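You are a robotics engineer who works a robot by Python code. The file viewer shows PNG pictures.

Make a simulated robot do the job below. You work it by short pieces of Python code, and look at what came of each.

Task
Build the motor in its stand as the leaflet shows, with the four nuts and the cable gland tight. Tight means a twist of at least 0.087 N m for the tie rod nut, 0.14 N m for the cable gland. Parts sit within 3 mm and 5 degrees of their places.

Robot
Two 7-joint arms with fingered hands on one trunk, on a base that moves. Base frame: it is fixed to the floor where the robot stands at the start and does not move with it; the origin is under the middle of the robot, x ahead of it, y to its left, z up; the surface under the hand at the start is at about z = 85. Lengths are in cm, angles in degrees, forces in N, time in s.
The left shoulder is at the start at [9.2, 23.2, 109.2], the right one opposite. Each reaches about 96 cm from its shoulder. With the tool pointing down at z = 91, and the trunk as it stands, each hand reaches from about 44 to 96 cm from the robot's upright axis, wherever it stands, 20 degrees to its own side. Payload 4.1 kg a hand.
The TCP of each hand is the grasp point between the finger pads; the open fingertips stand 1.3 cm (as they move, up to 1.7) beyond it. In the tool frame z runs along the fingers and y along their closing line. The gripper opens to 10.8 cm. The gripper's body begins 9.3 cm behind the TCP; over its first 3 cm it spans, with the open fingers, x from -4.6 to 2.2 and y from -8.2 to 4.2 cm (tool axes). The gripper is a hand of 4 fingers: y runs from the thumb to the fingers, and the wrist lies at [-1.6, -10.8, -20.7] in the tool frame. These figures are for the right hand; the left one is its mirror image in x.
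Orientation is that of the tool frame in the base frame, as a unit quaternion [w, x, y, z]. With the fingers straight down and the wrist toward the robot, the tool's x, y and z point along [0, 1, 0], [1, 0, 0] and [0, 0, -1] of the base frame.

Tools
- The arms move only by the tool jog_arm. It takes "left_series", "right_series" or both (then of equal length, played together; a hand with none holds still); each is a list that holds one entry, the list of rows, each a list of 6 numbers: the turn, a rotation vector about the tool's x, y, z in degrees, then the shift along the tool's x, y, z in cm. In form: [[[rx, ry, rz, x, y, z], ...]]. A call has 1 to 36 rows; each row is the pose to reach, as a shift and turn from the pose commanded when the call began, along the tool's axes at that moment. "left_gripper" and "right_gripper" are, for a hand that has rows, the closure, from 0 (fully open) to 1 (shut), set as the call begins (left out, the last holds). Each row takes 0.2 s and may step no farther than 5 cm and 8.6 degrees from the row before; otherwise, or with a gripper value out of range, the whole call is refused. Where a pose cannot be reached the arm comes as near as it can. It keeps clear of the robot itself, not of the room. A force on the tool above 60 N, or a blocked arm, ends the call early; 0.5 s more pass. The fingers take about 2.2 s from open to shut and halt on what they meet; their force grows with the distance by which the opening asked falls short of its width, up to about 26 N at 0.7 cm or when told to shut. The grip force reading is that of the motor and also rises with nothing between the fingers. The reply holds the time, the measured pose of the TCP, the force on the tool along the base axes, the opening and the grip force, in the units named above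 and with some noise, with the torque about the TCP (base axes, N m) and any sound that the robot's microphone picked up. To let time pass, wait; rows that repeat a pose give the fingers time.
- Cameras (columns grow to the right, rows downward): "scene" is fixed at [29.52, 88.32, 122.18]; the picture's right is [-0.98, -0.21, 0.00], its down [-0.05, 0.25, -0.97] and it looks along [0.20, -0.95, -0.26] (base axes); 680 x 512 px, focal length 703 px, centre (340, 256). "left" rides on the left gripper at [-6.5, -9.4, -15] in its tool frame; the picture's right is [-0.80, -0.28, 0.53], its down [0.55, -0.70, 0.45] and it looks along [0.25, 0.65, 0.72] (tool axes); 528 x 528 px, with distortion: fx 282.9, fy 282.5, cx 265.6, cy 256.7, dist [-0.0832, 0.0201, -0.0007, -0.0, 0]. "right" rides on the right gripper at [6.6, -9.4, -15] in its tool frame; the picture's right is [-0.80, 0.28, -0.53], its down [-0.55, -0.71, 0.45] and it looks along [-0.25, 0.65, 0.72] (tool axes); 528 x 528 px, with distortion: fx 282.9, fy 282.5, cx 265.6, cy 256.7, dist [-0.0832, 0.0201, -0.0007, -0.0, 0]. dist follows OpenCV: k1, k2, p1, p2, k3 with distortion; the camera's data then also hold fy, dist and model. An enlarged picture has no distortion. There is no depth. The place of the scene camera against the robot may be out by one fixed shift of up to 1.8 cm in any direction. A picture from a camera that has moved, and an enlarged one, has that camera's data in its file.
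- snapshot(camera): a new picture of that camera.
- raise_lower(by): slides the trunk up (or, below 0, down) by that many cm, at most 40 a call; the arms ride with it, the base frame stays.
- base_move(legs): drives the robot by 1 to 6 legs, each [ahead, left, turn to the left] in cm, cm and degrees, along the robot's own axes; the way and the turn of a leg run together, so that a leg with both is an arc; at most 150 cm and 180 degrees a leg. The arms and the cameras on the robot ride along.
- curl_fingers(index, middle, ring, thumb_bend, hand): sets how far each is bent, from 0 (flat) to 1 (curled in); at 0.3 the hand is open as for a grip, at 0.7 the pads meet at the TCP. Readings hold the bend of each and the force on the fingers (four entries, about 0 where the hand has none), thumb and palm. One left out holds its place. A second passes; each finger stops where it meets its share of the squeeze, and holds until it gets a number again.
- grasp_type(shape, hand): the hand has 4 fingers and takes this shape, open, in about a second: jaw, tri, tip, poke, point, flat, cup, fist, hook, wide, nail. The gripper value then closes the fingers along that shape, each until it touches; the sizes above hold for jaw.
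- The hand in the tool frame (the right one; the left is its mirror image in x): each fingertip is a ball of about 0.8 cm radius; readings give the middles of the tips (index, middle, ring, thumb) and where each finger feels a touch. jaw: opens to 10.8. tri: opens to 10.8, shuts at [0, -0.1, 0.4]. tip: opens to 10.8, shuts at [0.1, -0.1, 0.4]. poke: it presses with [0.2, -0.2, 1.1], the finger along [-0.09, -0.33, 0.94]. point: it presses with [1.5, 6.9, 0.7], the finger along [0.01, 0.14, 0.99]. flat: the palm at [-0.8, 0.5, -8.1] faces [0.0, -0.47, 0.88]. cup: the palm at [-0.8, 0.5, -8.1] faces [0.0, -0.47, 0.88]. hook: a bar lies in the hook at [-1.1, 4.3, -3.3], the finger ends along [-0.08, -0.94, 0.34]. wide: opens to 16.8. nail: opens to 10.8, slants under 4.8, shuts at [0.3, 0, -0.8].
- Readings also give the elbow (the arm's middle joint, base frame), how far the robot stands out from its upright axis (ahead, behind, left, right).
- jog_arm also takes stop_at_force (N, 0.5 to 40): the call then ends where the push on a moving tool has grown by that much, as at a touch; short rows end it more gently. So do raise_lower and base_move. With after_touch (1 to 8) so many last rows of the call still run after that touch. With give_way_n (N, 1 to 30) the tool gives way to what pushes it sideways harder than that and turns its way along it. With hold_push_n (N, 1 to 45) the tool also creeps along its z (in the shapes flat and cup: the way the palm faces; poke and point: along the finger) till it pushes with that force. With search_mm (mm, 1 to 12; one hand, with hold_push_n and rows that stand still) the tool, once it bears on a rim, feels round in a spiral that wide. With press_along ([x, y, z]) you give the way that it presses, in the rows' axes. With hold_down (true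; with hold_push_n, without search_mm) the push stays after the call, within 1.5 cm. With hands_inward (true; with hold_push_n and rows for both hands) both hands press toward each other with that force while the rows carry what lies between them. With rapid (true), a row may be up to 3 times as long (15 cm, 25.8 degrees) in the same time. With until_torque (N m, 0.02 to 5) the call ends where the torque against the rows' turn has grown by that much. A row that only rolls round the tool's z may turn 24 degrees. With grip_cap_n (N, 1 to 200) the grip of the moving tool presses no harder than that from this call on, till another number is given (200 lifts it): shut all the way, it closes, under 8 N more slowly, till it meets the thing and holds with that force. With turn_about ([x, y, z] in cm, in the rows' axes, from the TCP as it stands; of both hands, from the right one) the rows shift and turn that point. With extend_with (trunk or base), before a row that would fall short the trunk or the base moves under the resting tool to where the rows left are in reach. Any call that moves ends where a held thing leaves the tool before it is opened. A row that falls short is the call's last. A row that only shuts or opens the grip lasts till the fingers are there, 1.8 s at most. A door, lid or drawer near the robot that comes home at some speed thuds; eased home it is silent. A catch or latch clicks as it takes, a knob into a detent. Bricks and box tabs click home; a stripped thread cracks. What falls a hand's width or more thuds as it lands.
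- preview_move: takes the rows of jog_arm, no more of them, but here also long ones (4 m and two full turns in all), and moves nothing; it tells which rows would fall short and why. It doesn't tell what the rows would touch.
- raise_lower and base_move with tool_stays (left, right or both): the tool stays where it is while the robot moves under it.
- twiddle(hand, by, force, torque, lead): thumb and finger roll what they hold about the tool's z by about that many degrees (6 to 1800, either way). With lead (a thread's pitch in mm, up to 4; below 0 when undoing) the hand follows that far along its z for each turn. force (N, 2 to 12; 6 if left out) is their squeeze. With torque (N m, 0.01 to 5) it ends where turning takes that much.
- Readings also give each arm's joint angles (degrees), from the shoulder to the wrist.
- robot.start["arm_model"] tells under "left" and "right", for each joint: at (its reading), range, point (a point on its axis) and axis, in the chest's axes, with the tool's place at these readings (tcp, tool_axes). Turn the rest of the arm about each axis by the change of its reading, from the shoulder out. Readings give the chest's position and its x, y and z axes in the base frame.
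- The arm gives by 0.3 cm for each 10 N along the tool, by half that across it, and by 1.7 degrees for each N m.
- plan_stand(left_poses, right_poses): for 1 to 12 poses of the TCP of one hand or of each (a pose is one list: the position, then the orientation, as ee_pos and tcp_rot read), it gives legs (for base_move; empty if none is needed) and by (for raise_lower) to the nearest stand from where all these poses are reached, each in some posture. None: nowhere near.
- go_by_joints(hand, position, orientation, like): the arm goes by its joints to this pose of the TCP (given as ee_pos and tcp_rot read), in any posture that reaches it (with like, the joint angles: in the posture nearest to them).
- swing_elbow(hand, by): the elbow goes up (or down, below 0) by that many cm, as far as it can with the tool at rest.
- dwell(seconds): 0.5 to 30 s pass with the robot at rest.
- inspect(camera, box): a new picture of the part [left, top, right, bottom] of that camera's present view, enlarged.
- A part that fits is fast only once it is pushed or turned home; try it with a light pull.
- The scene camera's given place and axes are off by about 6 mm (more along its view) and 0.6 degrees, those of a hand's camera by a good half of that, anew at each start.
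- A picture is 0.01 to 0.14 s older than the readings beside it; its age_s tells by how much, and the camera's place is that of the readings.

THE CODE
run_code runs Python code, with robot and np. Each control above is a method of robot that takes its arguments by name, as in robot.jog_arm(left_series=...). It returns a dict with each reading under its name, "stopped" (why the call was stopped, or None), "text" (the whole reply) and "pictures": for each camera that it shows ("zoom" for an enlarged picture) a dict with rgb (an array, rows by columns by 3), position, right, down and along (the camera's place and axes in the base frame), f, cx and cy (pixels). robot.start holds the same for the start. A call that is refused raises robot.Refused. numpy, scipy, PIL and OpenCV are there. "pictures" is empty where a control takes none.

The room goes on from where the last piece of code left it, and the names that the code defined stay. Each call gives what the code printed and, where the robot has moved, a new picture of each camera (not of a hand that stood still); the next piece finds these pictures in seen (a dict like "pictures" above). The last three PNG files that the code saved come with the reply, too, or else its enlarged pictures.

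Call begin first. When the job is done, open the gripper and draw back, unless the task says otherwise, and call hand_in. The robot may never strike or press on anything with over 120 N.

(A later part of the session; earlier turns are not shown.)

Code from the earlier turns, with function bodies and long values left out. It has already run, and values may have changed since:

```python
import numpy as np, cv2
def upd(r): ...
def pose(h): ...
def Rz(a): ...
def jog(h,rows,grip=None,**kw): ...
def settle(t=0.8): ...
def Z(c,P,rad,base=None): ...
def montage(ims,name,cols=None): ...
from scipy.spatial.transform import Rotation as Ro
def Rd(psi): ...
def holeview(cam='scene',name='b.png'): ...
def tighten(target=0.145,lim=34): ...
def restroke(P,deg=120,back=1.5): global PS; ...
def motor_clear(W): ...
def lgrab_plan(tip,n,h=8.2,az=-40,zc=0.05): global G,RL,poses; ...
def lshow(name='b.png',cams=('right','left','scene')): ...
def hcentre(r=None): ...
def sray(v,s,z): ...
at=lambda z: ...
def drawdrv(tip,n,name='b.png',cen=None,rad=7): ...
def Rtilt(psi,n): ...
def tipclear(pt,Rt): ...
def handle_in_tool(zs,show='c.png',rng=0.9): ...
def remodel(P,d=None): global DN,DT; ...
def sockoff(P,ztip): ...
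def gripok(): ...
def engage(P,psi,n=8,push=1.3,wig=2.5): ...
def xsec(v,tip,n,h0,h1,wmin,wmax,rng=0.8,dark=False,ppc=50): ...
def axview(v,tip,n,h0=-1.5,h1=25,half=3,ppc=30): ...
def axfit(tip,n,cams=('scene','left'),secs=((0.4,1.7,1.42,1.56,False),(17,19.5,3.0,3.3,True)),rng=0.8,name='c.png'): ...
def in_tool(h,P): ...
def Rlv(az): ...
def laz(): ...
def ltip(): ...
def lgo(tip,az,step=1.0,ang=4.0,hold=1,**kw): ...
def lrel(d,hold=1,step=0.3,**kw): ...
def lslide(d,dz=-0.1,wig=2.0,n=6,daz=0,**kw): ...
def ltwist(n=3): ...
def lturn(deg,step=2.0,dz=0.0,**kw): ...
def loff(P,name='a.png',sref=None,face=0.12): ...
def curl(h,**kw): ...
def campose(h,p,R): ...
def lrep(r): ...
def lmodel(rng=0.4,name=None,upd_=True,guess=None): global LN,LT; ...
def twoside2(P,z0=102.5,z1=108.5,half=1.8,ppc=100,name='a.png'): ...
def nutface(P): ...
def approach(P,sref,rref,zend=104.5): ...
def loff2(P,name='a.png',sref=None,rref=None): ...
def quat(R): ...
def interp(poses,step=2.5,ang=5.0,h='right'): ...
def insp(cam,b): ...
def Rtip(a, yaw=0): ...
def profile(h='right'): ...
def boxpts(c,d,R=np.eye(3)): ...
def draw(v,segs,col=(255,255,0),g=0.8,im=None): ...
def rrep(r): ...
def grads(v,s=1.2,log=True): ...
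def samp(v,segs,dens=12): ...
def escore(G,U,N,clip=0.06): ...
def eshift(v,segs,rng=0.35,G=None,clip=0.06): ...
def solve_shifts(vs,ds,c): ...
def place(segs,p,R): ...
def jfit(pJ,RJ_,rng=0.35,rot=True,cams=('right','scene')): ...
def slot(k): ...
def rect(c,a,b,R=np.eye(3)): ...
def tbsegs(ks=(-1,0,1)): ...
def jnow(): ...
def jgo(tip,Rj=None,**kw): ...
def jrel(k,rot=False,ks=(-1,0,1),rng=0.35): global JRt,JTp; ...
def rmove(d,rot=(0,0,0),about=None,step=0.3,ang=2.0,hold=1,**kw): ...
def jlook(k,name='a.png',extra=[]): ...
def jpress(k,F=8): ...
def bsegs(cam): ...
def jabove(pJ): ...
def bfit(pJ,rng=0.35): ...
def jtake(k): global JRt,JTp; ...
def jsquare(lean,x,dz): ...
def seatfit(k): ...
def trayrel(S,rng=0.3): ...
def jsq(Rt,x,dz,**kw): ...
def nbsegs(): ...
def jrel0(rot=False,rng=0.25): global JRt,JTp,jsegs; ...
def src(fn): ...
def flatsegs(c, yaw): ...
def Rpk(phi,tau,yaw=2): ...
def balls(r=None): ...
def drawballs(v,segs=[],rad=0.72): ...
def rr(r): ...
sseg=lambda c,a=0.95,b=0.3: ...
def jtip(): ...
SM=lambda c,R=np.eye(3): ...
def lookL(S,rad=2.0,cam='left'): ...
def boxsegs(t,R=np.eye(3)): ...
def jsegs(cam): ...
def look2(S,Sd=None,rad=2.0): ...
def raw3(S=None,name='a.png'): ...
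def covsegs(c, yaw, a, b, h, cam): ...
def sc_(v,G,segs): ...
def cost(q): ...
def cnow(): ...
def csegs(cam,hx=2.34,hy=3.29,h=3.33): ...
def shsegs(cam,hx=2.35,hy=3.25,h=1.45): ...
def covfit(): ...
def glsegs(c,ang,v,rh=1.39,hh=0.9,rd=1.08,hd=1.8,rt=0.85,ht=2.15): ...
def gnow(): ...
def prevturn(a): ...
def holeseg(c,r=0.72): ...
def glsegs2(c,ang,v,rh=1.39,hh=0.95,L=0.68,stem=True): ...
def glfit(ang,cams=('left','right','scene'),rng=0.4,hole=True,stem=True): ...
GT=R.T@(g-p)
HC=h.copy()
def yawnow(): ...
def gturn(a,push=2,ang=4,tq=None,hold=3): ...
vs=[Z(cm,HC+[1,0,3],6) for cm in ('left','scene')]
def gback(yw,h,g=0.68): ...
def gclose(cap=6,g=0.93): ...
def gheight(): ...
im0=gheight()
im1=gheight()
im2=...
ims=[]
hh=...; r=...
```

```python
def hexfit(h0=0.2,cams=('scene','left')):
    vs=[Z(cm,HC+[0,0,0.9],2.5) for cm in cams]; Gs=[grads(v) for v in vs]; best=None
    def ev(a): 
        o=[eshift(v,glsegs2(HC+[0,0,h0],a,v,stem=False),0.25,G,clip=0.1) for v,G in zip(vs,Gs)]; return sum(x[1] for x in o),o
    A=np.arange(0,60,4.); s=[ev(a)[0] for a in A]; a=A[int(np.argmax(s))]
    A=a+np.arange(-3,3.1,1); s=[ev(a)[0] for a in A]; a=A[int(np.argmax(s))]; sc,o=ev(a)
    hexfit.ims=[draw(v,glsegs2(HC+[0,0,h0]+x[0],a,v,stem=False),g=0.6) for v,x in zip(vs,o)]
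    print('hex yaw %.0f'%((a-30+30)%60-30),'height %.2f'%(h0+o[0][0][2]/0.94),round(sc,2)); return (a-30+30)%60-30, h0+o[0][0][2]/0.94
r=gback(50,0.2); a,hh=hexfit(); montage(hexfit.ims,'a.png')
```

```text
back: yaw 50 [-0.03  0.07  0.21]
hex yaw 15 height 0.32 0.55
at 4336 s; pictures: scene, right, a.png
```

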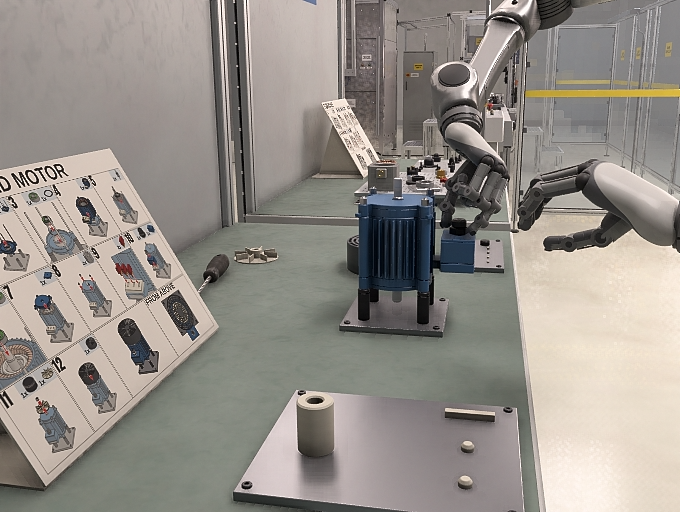

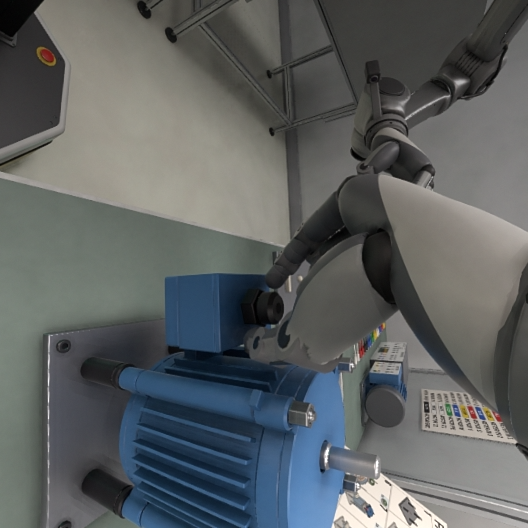

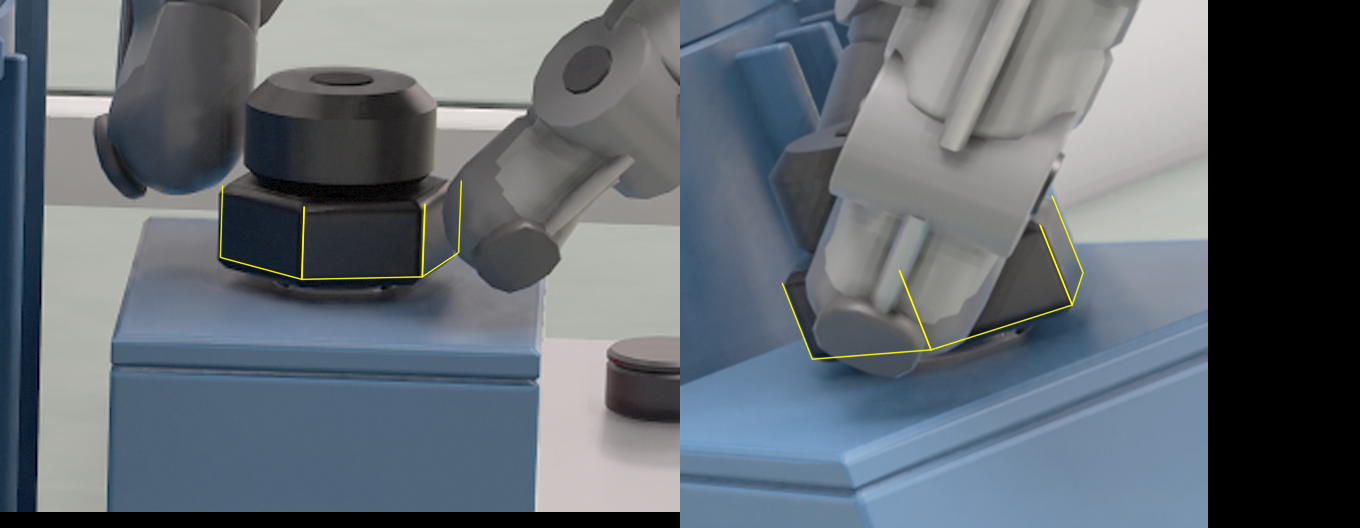

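```python
ims=[]; hh=0.22
for k in range(5):
    if k>0: r=gback(56,max(hh,0.12))
    if r['stopped']: break
    ims.append(draw(Z('scene',HC+[0,0,1],2.5),[],g=0.6))
    r=gclose(8); r=gturn(-60-yawnow(),tq=0.1); hh-=0.045
    if r['stopped'] or yawnow()>-55 or r['right_torque'][2]>0.08: break
ims.append(draw(Z('scene',HC+[0,0,1],2.5),[],g=0.6))
montage(ims,'a.png',3)
```

```text
p [ 33.19 -12.95 100.03] F [0.37, 1.09, 1.09] ff [6.0, 0.1, 0.0, 0.0, 5.8, 0.0] w 2.21 touch right_touch: [[0.09, 1.19, 0.7], -, -, [0.31, -1.46, 0.48]] None None
p [ 33.28 -12.61 100.21] F [1.68, -1.76, 1.72] ff [3.7, 0.1, 0.0, 0.0, 3.4, 0.0] w 2.09 touch right_touch: [[0.12, 1.29, 0.78], -, -, [0.1, -1.23, 0.41]] None None
  yaw -60 g [0.02 0.02 0.43] T [-0.01, -0.03, 0.03]
back: yaw 56 [-0.1  -0.1   0.23]
p [ 33.18 -13.12 100.25] F [0.01, 0.06, 1.41] ff [5.0, 0.2, 0.0, 0.1, 4.8, 0.0] w 1.88 touch right_touch: [[0.09, 1.16, 0.75], -, -, [0.13, -1.31, 0.5]] None None
p [ 33.27 -12.64 100.09] F [1.24, 0.77, 1.99] ff [8.4, 0.0, 0.0, 0.1, 6.4, 0.1] w 1.85 touch right_touch: [[0.08, 1.18, 0.58], -, -, [-0.1, -1.07, 0.37]] None None
  yaw -60 g [ 0.01 -0.01  0.31] T [0.04, -0.03, 0.03]
back: yaw 56 [ 0.08 -0.03  0.19]
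p [ 33.13 -13.18 100.1 ] F [-0.81, -0.01, 1.71] ff [6.2, 0.0, 0.0, 0.0, 4.0, 0.1] w 1.71 touch right_touch: [[0.14, 1.18, 0.76], -, -, [-0.08, -1.15, 0.52]] None None
p [ 33.26 -12.69 100.1 ] F [0.79, 4.9, 1.63] ff [11.5, 0.0, 0.0, 0.0, 6.4, 0.0] w 1.78 touch right_touch: [[0.15, 1.19, 0.61], -, -, [-0.08, -1.13, 0.28]] None None
  yaw -60 g [ 0.01 -0.06  0.32] T [0.06, -0.05, 0.03]
back: yaw 56 [ 0.21 -0.15  0.15]
p [ 33.24 -13.23  99.98] F [-0.49, 0.24, 1.49] ff [5.1, 0.0, 0.1, 0.0, 4.9, 0.1] w 1.8 touch right_touch: [[0.27, 1.36, 0.6], -, -, [0.01, -1.29, 0.54]] None None
p [ 33.2  -13.06 100.06] F None ff [8.9, 0.0, 0.0, 0.0, 7.2, 0.1] w 1.76 touch right_touch: [[0.07, 1.1, 0.5], -, -, [-0.04, -1.09, 0.32]] stopped in row 10 (right hand): the torque grew by the amount asked; the commanded pose is now the measured one None
  yaw 18 g [ 0.05 -0.13  0.28] T [0.03, 0.05, 0.06]
at 4390 s; pictures: scene, right, a.png
```

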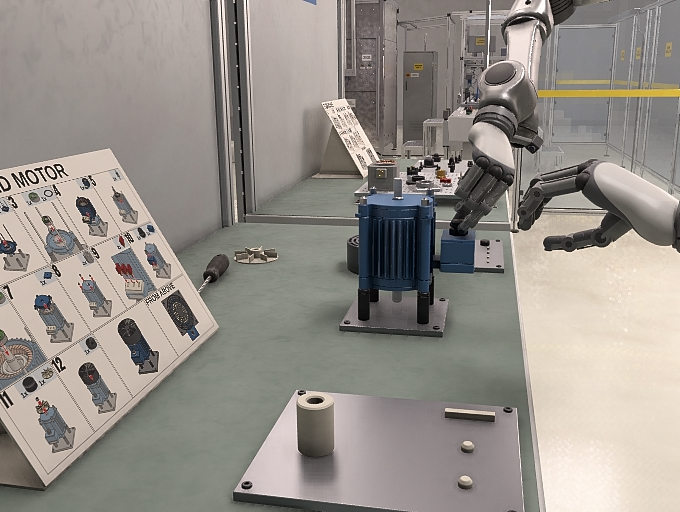

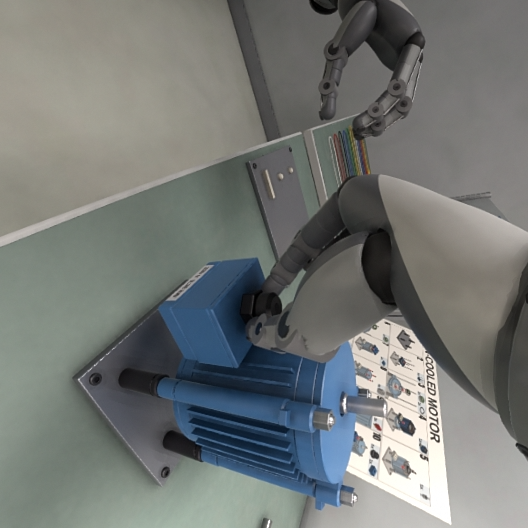

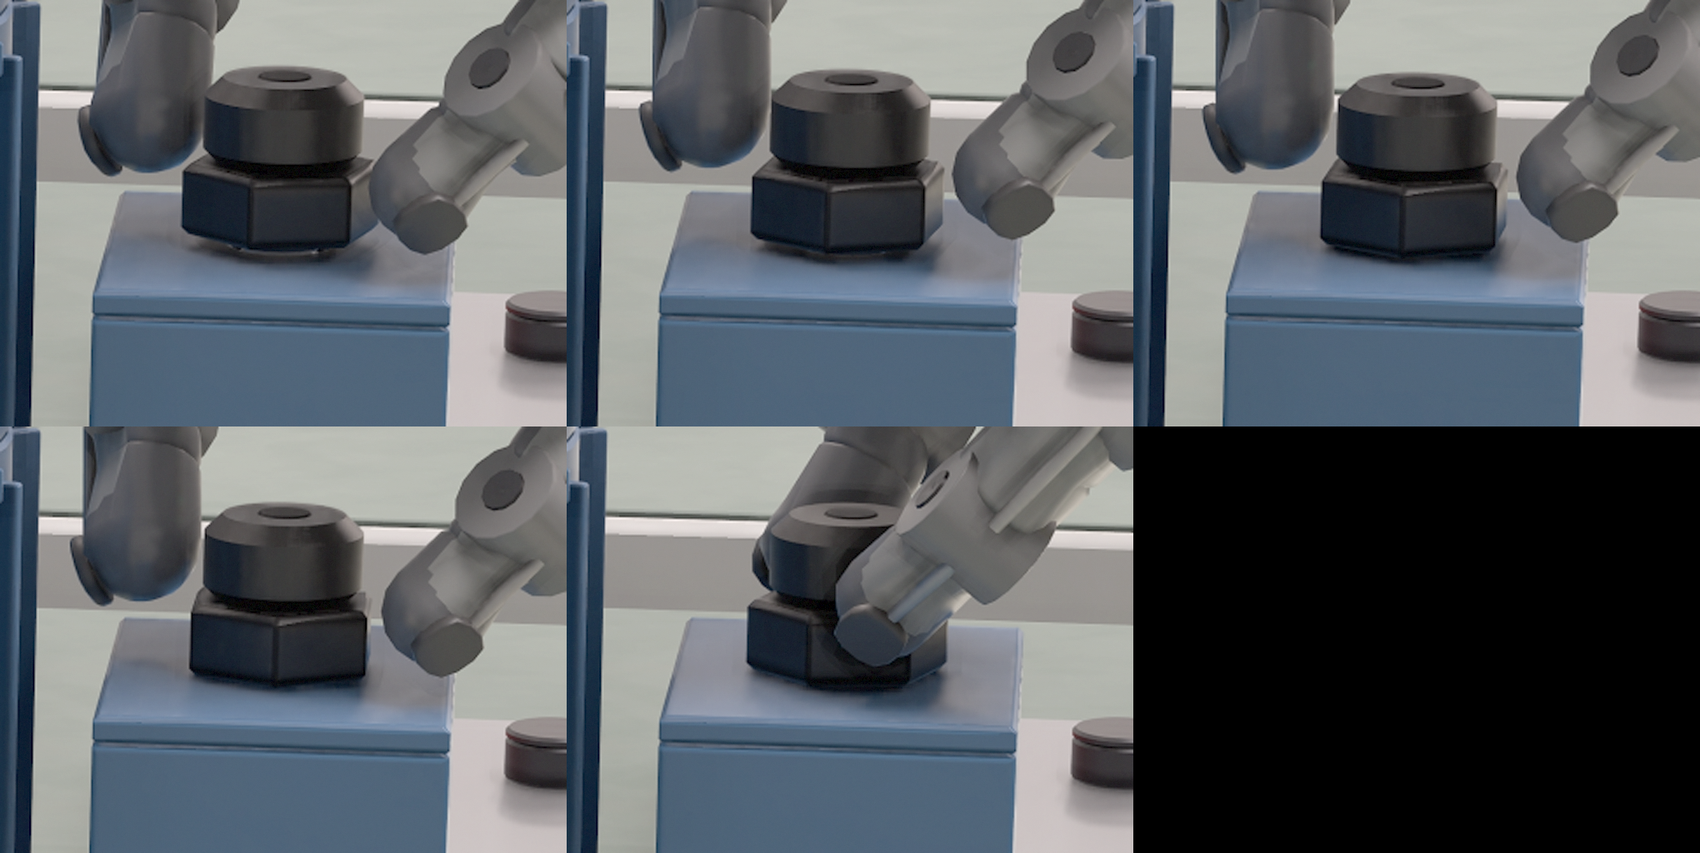

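```python
def gtq(n=8):
    T=[];F=[]
    for i in range(n):
        r=robot.dwell(seconds=0.5); upd(r); T.append(r['right_torque']); F.append(r['right_mean force'])
    T=np.mean(T,0); F=np.mean(F,0); d=(pose('right')[0]-HC)/100; tz=T[2]+d[0]*F[1]-d[1]*F[0]
    print('  yaw %.0f Tz %.3f'%(yawnow(),tz),'F',F.round(1),'ff',r['right_finger forces']); return tz
gtq()
for i in range(5):
    r=gturn(-6,push=2,ang=1.5,hold=1)
    tz=gtq(5)
    if tz>0.11: break
a,hh=hexfit(0.1); montage(hexfit.ims,'a.png')
```

```text
yaw 18 Tz 0.071 F [-1.2  0.2  0.5] ff [8.4, 0.0, 0.0, 0.0, 7.5, 0.1]
p [ 33.15 -13.06 100.04] F None ff [9.8, 0.0, 0.1, 0.0, 6.4, 0.0] w 1.79 touch right_touch: [[0.11, 1.09, 0.52], -, -, [-0.1, -1.02, 0.32]] None None
  yaw 12 g [ 0.01 -0.15  0.26] T [0.03, 0.04, 0.08]
  yaw 12 Tz 0.094 F [-2.3  1.3  1.8] ff [9.8, 0.0, 0.1, 0.1, 6.3, 0.0]
p [ 33.06 -12.95 100.05] F None ff [10.0, 0.0, 0.0, 0.1, 7.0, 0.0] w 1.86 touch right_touch: [[0.26, 0.98, 0.53], -, -, [-0.1, -1.19, 0.34]] None None
  yaw 6 g [-0.08 -0.07  0.27] T [0.05, 0.05, 0.12]
  yaw 6 Tz 0.123 F [-3.1  0.5  1.2] ff [9.5, 0.1, 0.0, 0.1, 6.9, 0.0]
hex yaw 11 height 0.12 0.58
at 4402 s; pictures: scene, right, a.png
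```

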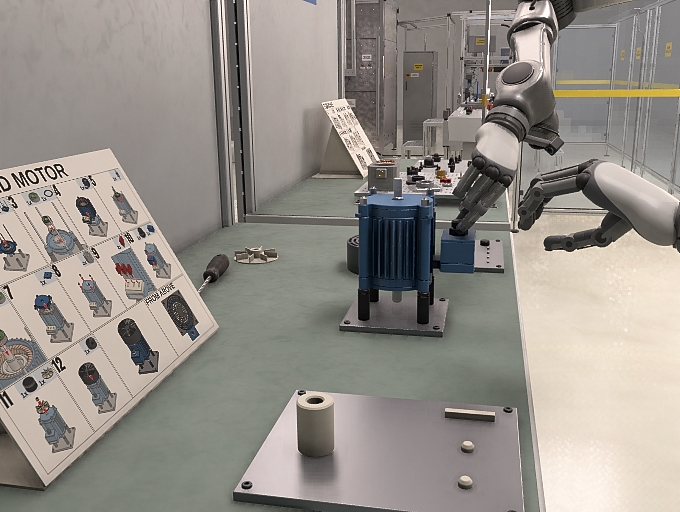

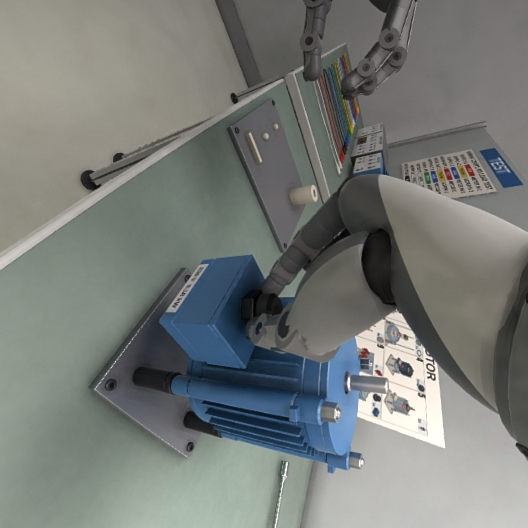

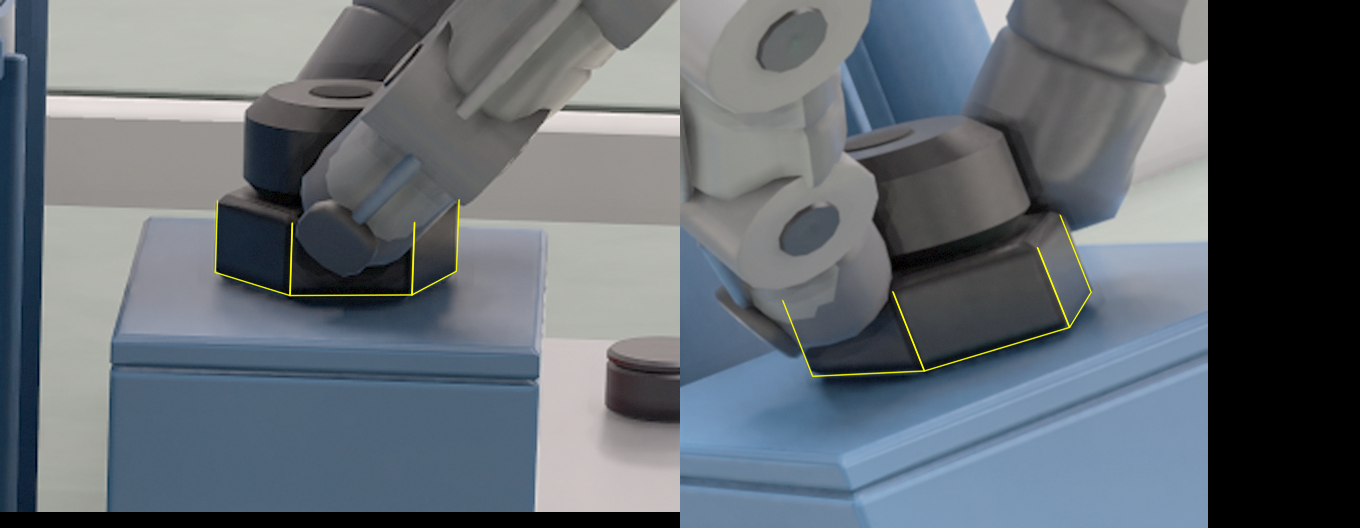

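```python
r=rmove([-0.05,0,0],step=0.05,hold=2)
r=jog('right',[[0]*6]*5,grip=1.0,grip_cap_n=13); rr(r); gtq(5)
for i in range(8):
    r=gturn(-4,push=2,ang=1.3,hold=1)
    tz=gtq(6)
    if tz>0.2 or r.get('heard'): break
a,hh=hexfit(0.1); montage(hexfit.ims,'a.png')
```

```text
p [ 32.98 -13.04  99.98] F [-2.32, 0.17, 0.68] ff [13.6, 0.1, 0.0, 0.0, 11.8, 0.0] w 1.75 touch right_touch: [[0.07, 1.03, 0.47], -, -, [-0.16, -1.12, 0.35]] None None
  yaw 6 Tz 0.020 F [-1.7 -0.3  2. ] ff [13.0, 0.0, 0.0, 0.0, 12.3, 0.0]
p [ 32.94 -13.05  99.98] F None ff [14.5, 0.0, 0.1, 0.1, 11.3, 0.0] w 1.73 touch right_touch: [[0.04, 1.07, 0.44], -, -, [-0.09, -1.13, 0.37]] None None
  yaw 2 g [-0.2  -0.19  0.2 ] T [0.0, 0.04, 0.09]
  yaw 2 Tz 0.094 F [-3.2  1.   1.6] ff [14.2, 0.0, 0.1, 0.1, 11.2, 0.0]
p [ 32.94 -12.99  99.98] F None ff [15.0, 0.1, 0.0, 0.1, 12.0, 0.1] w 1.66 touch right_touch: [[-0.03, 1.03, 0.54], -, -, [-0.07, -1.12, 0.4]] None None
  yaw -2 g [-0.2  -0.15  0.2 ] T [0.0, 0.05, 0.17]
  yaw -2 Tz 0.140 F [-3.4  0.5  1.9] ff [14.8, 0.0, 0.0, 0.1, 11.9, 0.0]
p [ 32.9  -12.86 100.03] F None ff [14.9, 0.0, 0.0, 0.0, 11.6, 0.0] w 1.67 touch right_touch: [[-0.03, 1.07, 0.44], -, -, [-0.1, -1.12, 0.39]] None None
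  yaw -6 g [-0.24 -0.04  0.25] T [0.04, 0.0, 0.17]
  yaw -6 Tz 0.152 F [-2.9  0.5  2.1] ff [15.1, 0.0, 0.0, 0.0, 12.1, 0.1]
p [ 32.93 -12.83 100.03] F None ff [14.8, 0.0, 0.0, 0.1, 12.5, 0.0] w 1.68 touch right_touch: [[-0.01, 1.05, 0.57], -, -, [0.07, -1.12, 0.4]] None None
  yaw -9 g [-0.21 -0.03  0.25] T [0.01, 0.0, 0.16]
  yaw -9 Tz 0.148 F [-3.1  0.4  2.4] ff [14.1, 0.1, 0.0, 0.0, 11.5, 0.1]
p [ 32.93 -12.81 100.07] F None ff [13.7, 0.1, 0.0, 0.1, 11.7, 0.0] w 1.58 touch right_touch: [[0.04, 1.07, 0.49], -, -, [0.03, -1.13, 0.38]] None None
  yaw -13 g [-0.21 -0.01  0.29] T [0.03, 0.03, 0.17]
  yaw -13 Tz 0.173 F [-3.1  0.7  2.2] ff [13.9, 0.1, 0.0, 0.1, 11.9, 0.0]
p [ 32.97 -12.93 100.12] F None ff [14.4, 0.1, 0.0, 0.0, 11.0, 0.0] w 1.58 touch right_touch: [[0.16, 1.1, 0.56], -, -, [-0.14, -1.05, 0.42]] None None
  yaw -17 g [-0.18 -0.15  0.34] T [0.02, 0.02, 0.18]
  yaw -17 Tz 0.155 F [-3.4  1.5  1.2] ff [14.5, 0.0, 0.0, 0.0, 11.6, 0.1]
p [ 32.84 -12.78 100.06] F None ff [15.3, 0.0, 0.0, 0.1, 11.6, 0.0] w 1.57 touch right_touch: [[0.02, 1.12, 0.52], -, -, [-0.17, -1.08, 0.39]] None None
  yaw -21 g [-0.32 -0.02  0.28] T [0.01, 0.01, 0.17]
  yaw -21 Tz 0.142 F [-5.9  2.4  1.3] ff [15.0, 0.0, 0.1, 0.0, 11.7, 0.0]
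p [ 32.78 -12.82 100.  ] F None ff [16.1, 0.0, 0.0, 0.1, 10.8, 0.1] w 1.58 touch right_touch: [[-0.1, 1.03, 0.52], -, -, [-0.16, -1.04, 0.39]] None None
  yaw -25 g [-0.38 -0.07  0.22] T [0.03, 0.07, 0.17]
  yaw -25 Tz 0.159 F [-5.7  3.6  1.5] ff [16.0, 0.1, 0.0, 0.0, 10.6, 0.1]
hex yaw 2 height -0.00 0.58
at 4443 s; pictures: scene, right, a.png
```

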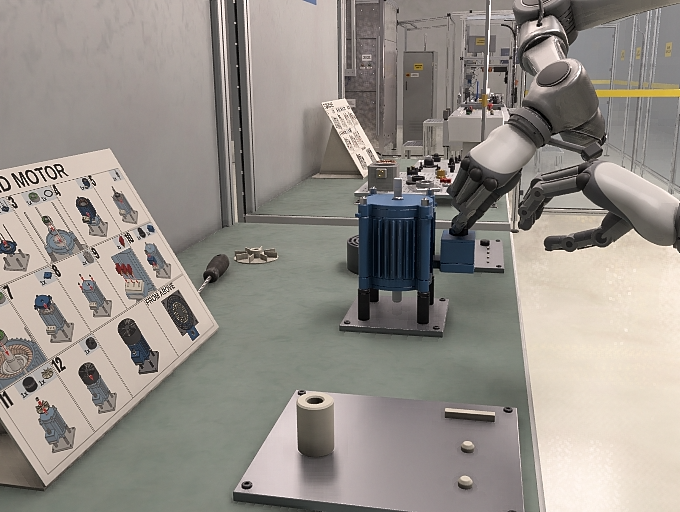

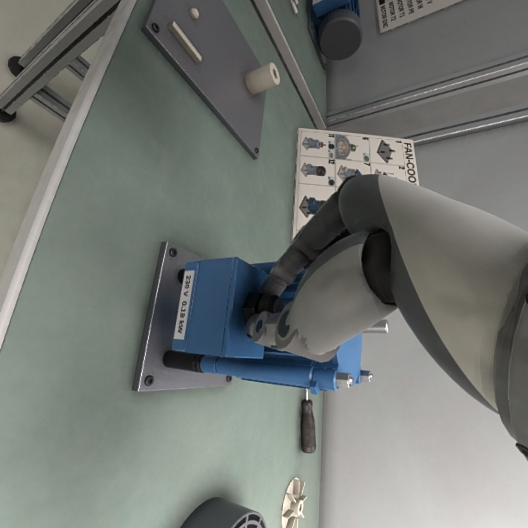

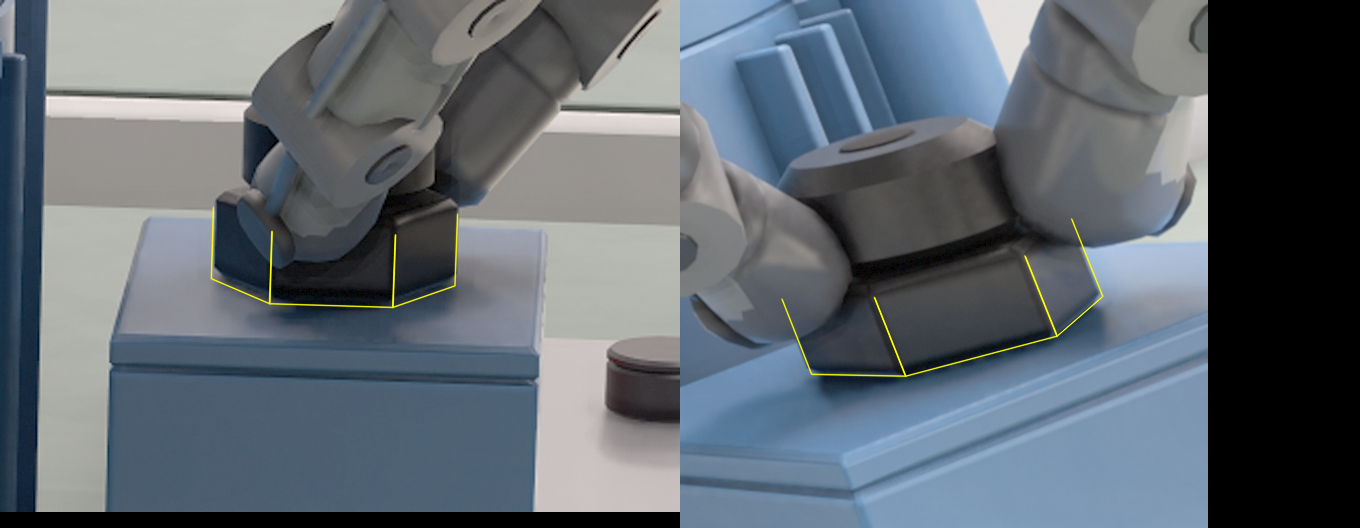

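```python
r=gturn(4,push=0,ang=2,hold=1)
r=gback(6,0.05)
T0=gtq(8)
r=rmove([0,0,-0.5],step=0.05,hold=0,stop_at_force=2); rr(r); print(gnow()-HC)
r=rmove([0,0,0.08],step=0.05,hold=3); rr(r)
r=gclose(6); r=jog('right',[[0]*6]*5,grip=1.0,grip_cap_n=12); rr(r); r=jog('right',[[0]*6]*5,grip=1.0,grip_cap_n=19); rr(r)
gtq(5)
a,hh=hexfit(0.1); montage(hexfit.ims,'a.png')
```

```text
p [ 32.8  -12.9  100.16] F None ff [14.8, 0.0, 0.1, 0.0, 10.9, 0.0] w 1.61 touch right_touch: [[0.03, 1.11, 0.51], -, -, [-0.14, -1.0, 0.41]] None None
  yaw -22 g [-0.36 -0.14  0.38] T [-0.02, 0.01, 0.05]
back: yaw 6 [ 0.02  0.03 -0.15]
  yaw 6 Tz -0.004 F [0.1 0.  0.1] ff [0.1, 0.0, 0.0, 0.1, 0.0, 0.1]
p [ 33.25 -12.92  99.69] F None ff [0.0, 0.0, 0.1, 0.0, 0.0, 0.0] w 3.41 touch  stopped in row 5 (right hand): the force on the tool changed by as much as was asked; the commanded pose now lies on the row's line, as far along as the tool got None
[ 0.11 -0.06 -0.09]
p [ 33.3  -12.83  99.73] F [0.19, 0.19, -0.04] ff [0.0, 0.0, 0.1, 0.0, 0.0, 0.1] w 3.72 touch  None None
p [ 33.21 -12.9   99.74] F [0.62, -0.59, 0.92] ff [4.1, 0.0, 0.1, 0.0, 5.0, 0.1] w 2.03 touch right_touch: [[0.2, 1.08, 0.41], -, -, [0.02, -1.35, 0.48]] None None
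p [ 33.22 -12.91  99.77] F [1.62, -0.55, 2.09] ff [9.5, 0.1, 0.0, 0.0, 10.8, 0.0] w 1.91 touch right_touch: [[0.17, 1.15, 0.47], -, -, [0.04, -1.33, 0.41]] None None
p [ 33.27 -12.99  99.7 ] F [1.71, -1.03, 2.97] ff [15.1, 0.1, 0.0, 0.0, 16.8, 0.0] w 1.75 touch right_touch: [[0.23, 1.13, 0.5], -, -, [0.0, -1.24, 0.39]] None None
  yaw 6 Tz -0.000 F [ 1.8 -1.1  3.3] ff [15.3, 0.0, 0.0, 0.1, 16.8, 0.1]
hex yaw 2 height -0.02 0.57
at 4464 s; pictures: scene, right, a.png
```

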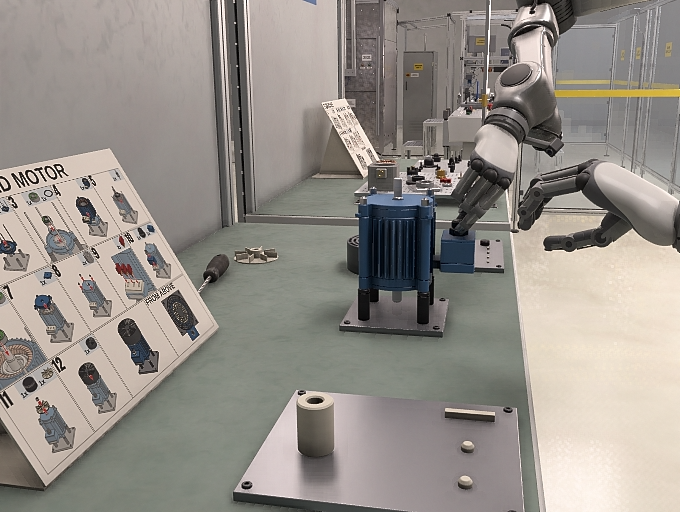

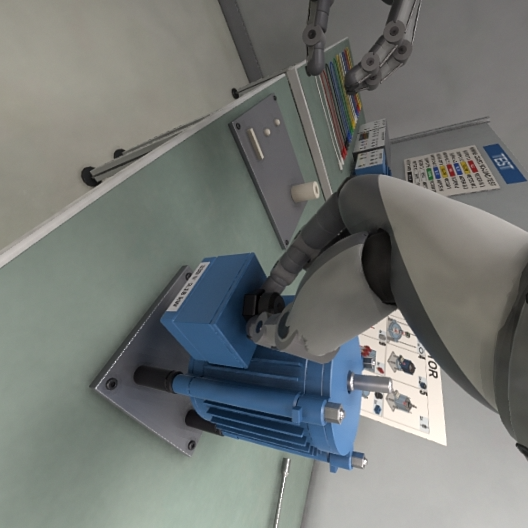

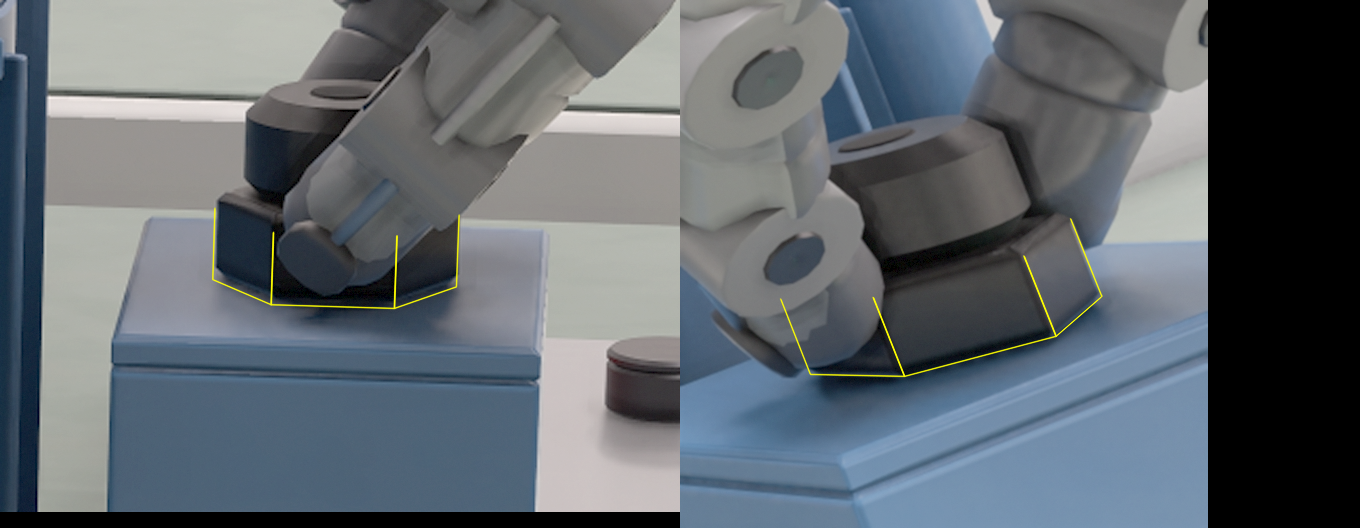

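```python
for i in range(7):
    r=gturn(-4,push=0,ang=1.3,hold=1)
    tz=gtq(5); a,hh=hexfit(0.1)
    if tz>0.215 or r.get('heard'): break
montage(hexfit.ims,'a.png')
```

```text
p [ 33.29 -12.97  99.72] F None ff [16.0, 0.0, 0.0, 0.0, 16.9, 0.0] w 1.75 touch right_touch: [[0.26, 1.13, 0.56], -, -, [0.04, -1.32, 0.42]] None None
  yaw 2 g [ 0.15 -0.11 -0.06] T [0.06, 0.0, 0.12]
  yaw 2 Tz 0.113 F [0.5 0.  2.8] ff [15.8, 0.0, 0.1, 0.1, 16.7, 0.0]
hex yaw 2 height 0.10 0.56
p [ 33.38 -12.76  99.85] F None ff [16.5, 0.1, 0.1, 0.1, 16.7, 0.1] w 1.67 touch right_touch: [[0.18, 1.07, 0.42], -, -, [0.07, -1.35, 0.49]] None None
  yaw -2 g [0.25 0.08 0.07] T [0.08, -0.02, 0.14]
  yaw -2 Tz -0.003 F [-4.4 -1.5  5.8] ff [19.8, 0.0, 0.0, 0.0, 0.0, 0.0]
hex yaw -25 height 0.13 0.41
p [ 32.47 -12.46 100.28] F None ff [19.3, 0.0, 0.1, 0.0, 14.9, 0.0] w 0.91 touch right_touch: [[-0.13, -0.04, 0.72], -, -, [0.31, -1.35, 0.98]] None None
  yaw -6 g [-0.67  0.36  0.5 ] T [-0.18, 0.06, 0.09]
  yaw -6 Tz 0.120 F [-12.9   2.1  12.9] ff [19.0, 0.1, 0.0, 0.0, 14.7, 0.1]
hex yaw -27 height 0.15 0.41
p [ 32.74 -12.57 100.26] F None ff [11.1, 0.0, 0.2, 0.0, 16.0, 0.1] w 0.47 touch right_touch: [[-0.32, 0.63, 1.12], -, -, [0.35, -1.08, 1.15]] None None
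  yaw -10 g [-0.4   0.23  0.48] T [-0.18, 0.02, 0.1]
  yaw -9 Tz 0.160 F [-8.2  5.3 12.5] ff [16.1, 0.1, 0.0, 0.1, 14.5, 0.0]
hex yaw 29 height 0.21 0.42
p [ 32.68 -12.22 100.38] F None ff [17.9, 0.0, 0.0, 0.0, 11.1, 0.0] w 0.0 touch right_touch: [[-0.27, 0.46, 1.05], -, -, [0.37, -1.13, 1.18]] None None
  yaw -13 g [-0.46  0.56  0.6 ] T [-0.09, 0.05, 0.21]
  yaw -13 Tz 0.100 F [-9.1  5.4 13.6] ff [18.3, 0.0, 0.0, 0.1, 23.6, 0.0]
hex yaw 29 height 0.22 0.42
p [ 32.95 -12.38 100.64] F None ff [22.8, 0.0, 0.0, 0.0, 16.4, 0.1] w 0.03 touch right_touch: [[1.08, 0.33, 0.96], -, -, [0.11, -0.52, 0.86]] None None
  yaw -17 g [-0.18  0.39  0.86] T [0.15, -0.09, -0.2]
  yaw -17 Tz 0.155 F [-9.1  5.4 12.7] ff [33.4, 0.0, 0.0, 0.0, 0.0, 0.1]
hex yaw 29 height 0.27 0.42
p [ 32.66 -12.19 100.25] F None ff [37.1, 0.1, 0.1, 0.1, 33.4, 0.0] w 0.03 touch right_touch: [[-0.1, 0.14, 0.8], -, -, [0.29, -0.72, 0.85]] None None
  yaw -21 g [-0.5   0.56  0.47] T [-0.13, 0.05, 0.2]
  yaw -21 Tz 0.228 F [-8.6  6.9 14.5] ff [36.7, 0.0, 0.0, 0.0, 33.4, 0.1]
hex yaw 29 height 0.26 0.42
at 4492 s; pictures: scene, right, a.png
```

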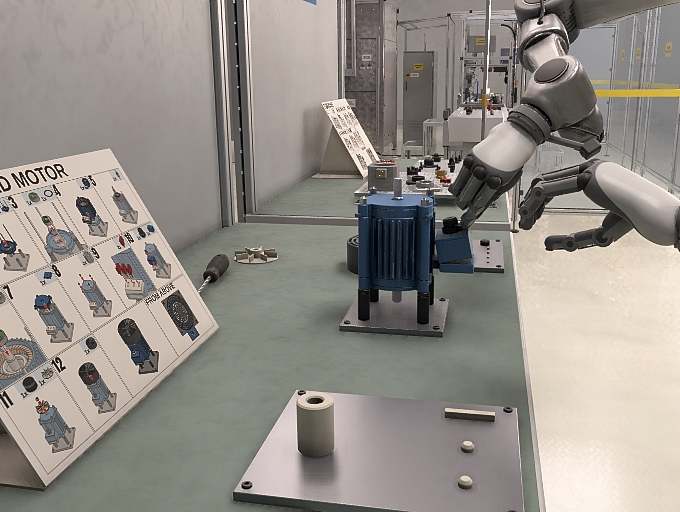

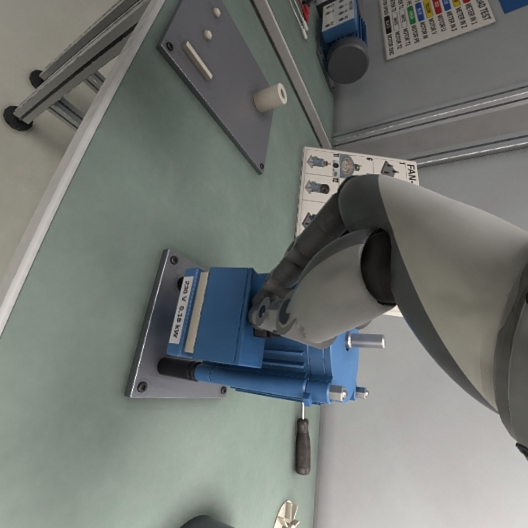

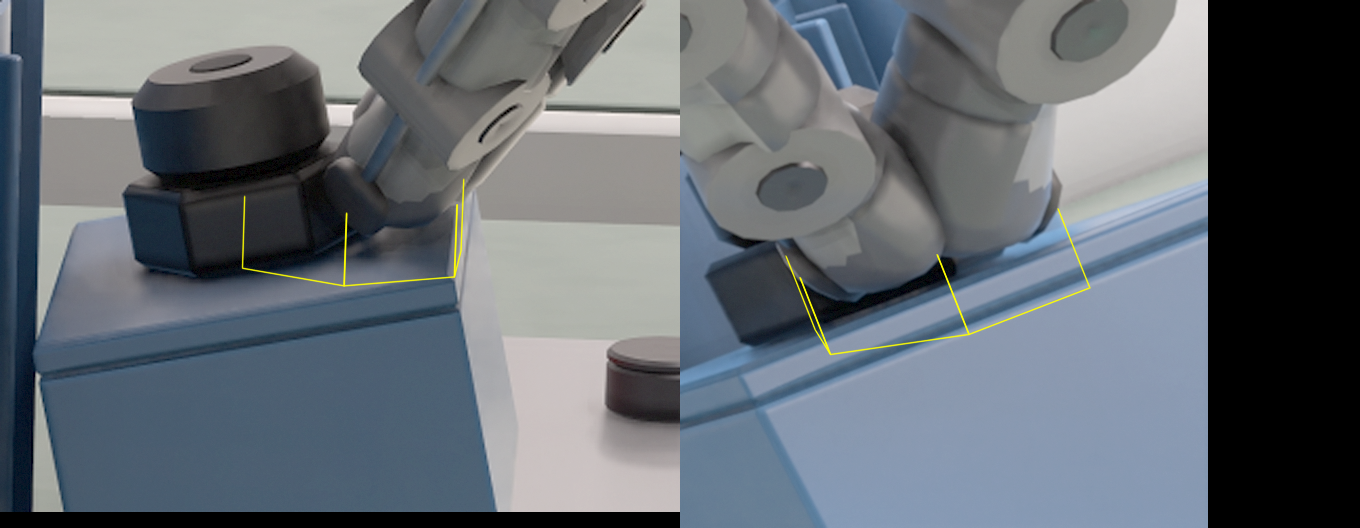

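```python
vs=[Z(cm,HC+[0,0,-1],5.5) for cm in ('left','right','scene')]
montage([draw(v,[],g=0.7) for v in vs],'a.png',3)
r=settle(0.5); rr(r)
```

```text
p [ 32.66 -12.19 100.25] F [-8.82, 6.7, 14.62] ff [36.5, 0.1, 0.0, 0.0, 33.5, 0.1] w 0.03 touch right_touch: [[-0.07, 0.04, 0.8], -, -, [0.32, -0.7, 0.81]] None None
at 4493 s; pictures: scene, a.png
```

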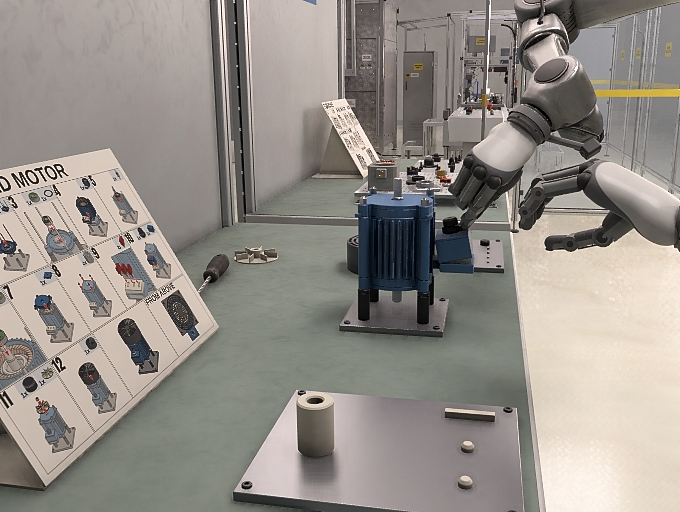

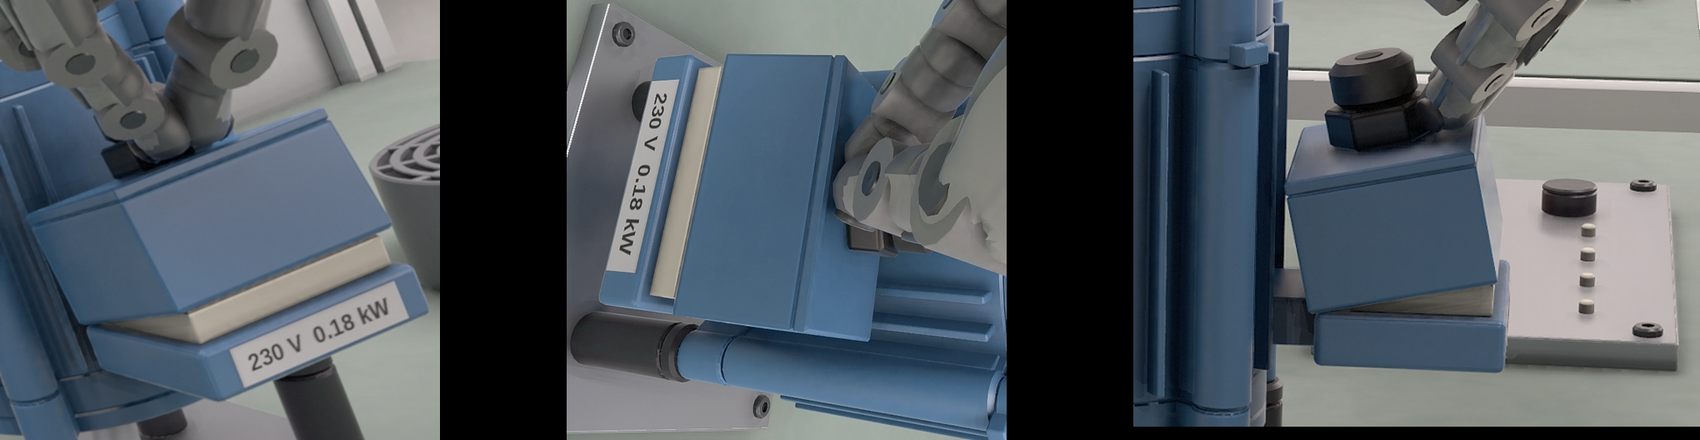

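```python
r=rmove([-0.15,0.12,0.25],step=0.05,hold=3,grip_cap_n=4,grip=1.0); rr(r)
r=rmove([-0.3,0.1,0.3],step=0.06,hold=3); rr(r)
i1=draw(Z('scene',HC+[0,0,-1],5.5),[],g=0.7)
r=rmove([-0.6,0,0.6],step=0.1,hold=3); rr(r)
r=rmove([-1.5,0,2],step=0.4,hold=3); rr(r)
vs=[Z(cm,HC+[0,0,-1],5.5) for cm in ('left','right','scene')]
montage([i1]+[draw(v,[],g=0.7) for v in vs],'a.png',2)
```

```text
p [ 32.68 -12.13 100.37] F [-6.35, 6.39, 8.05] ff [17.4, 0.0, 0.0, 0.0, 18.1, 0.2] w 0.03 touch right_touch: [[-0.09, 0.09, 0.78], -, -, [0.34, -0.76, 0.94]] None None
p [ 32.51 -12.3  100.58] F [-3.22, 3.35, 4.35] ff [0.0, 0.0, 0.1, 0.1, 0.0, 0.0] w 0.03 touch  stopped in row 11 (right hand): the held thing left the tool; the commanded pose is now the measured one None
p [ 32.02 -12.37 101.09] F [-0.23, 0.15, -0.11] ff [0.0, 0.0, 0.1, 0.0, 0.1, 0.1] w 0.03 touch  None None
p [ 30.44 -12.35 102.96] F [0.02, 0.25, -0.18] ff [0.0, 0.0, 0.0, 0.0, 0.0, 0.0] w 0.03 touch  None None
at 4505 s; pictures: scene, right, a.png
```

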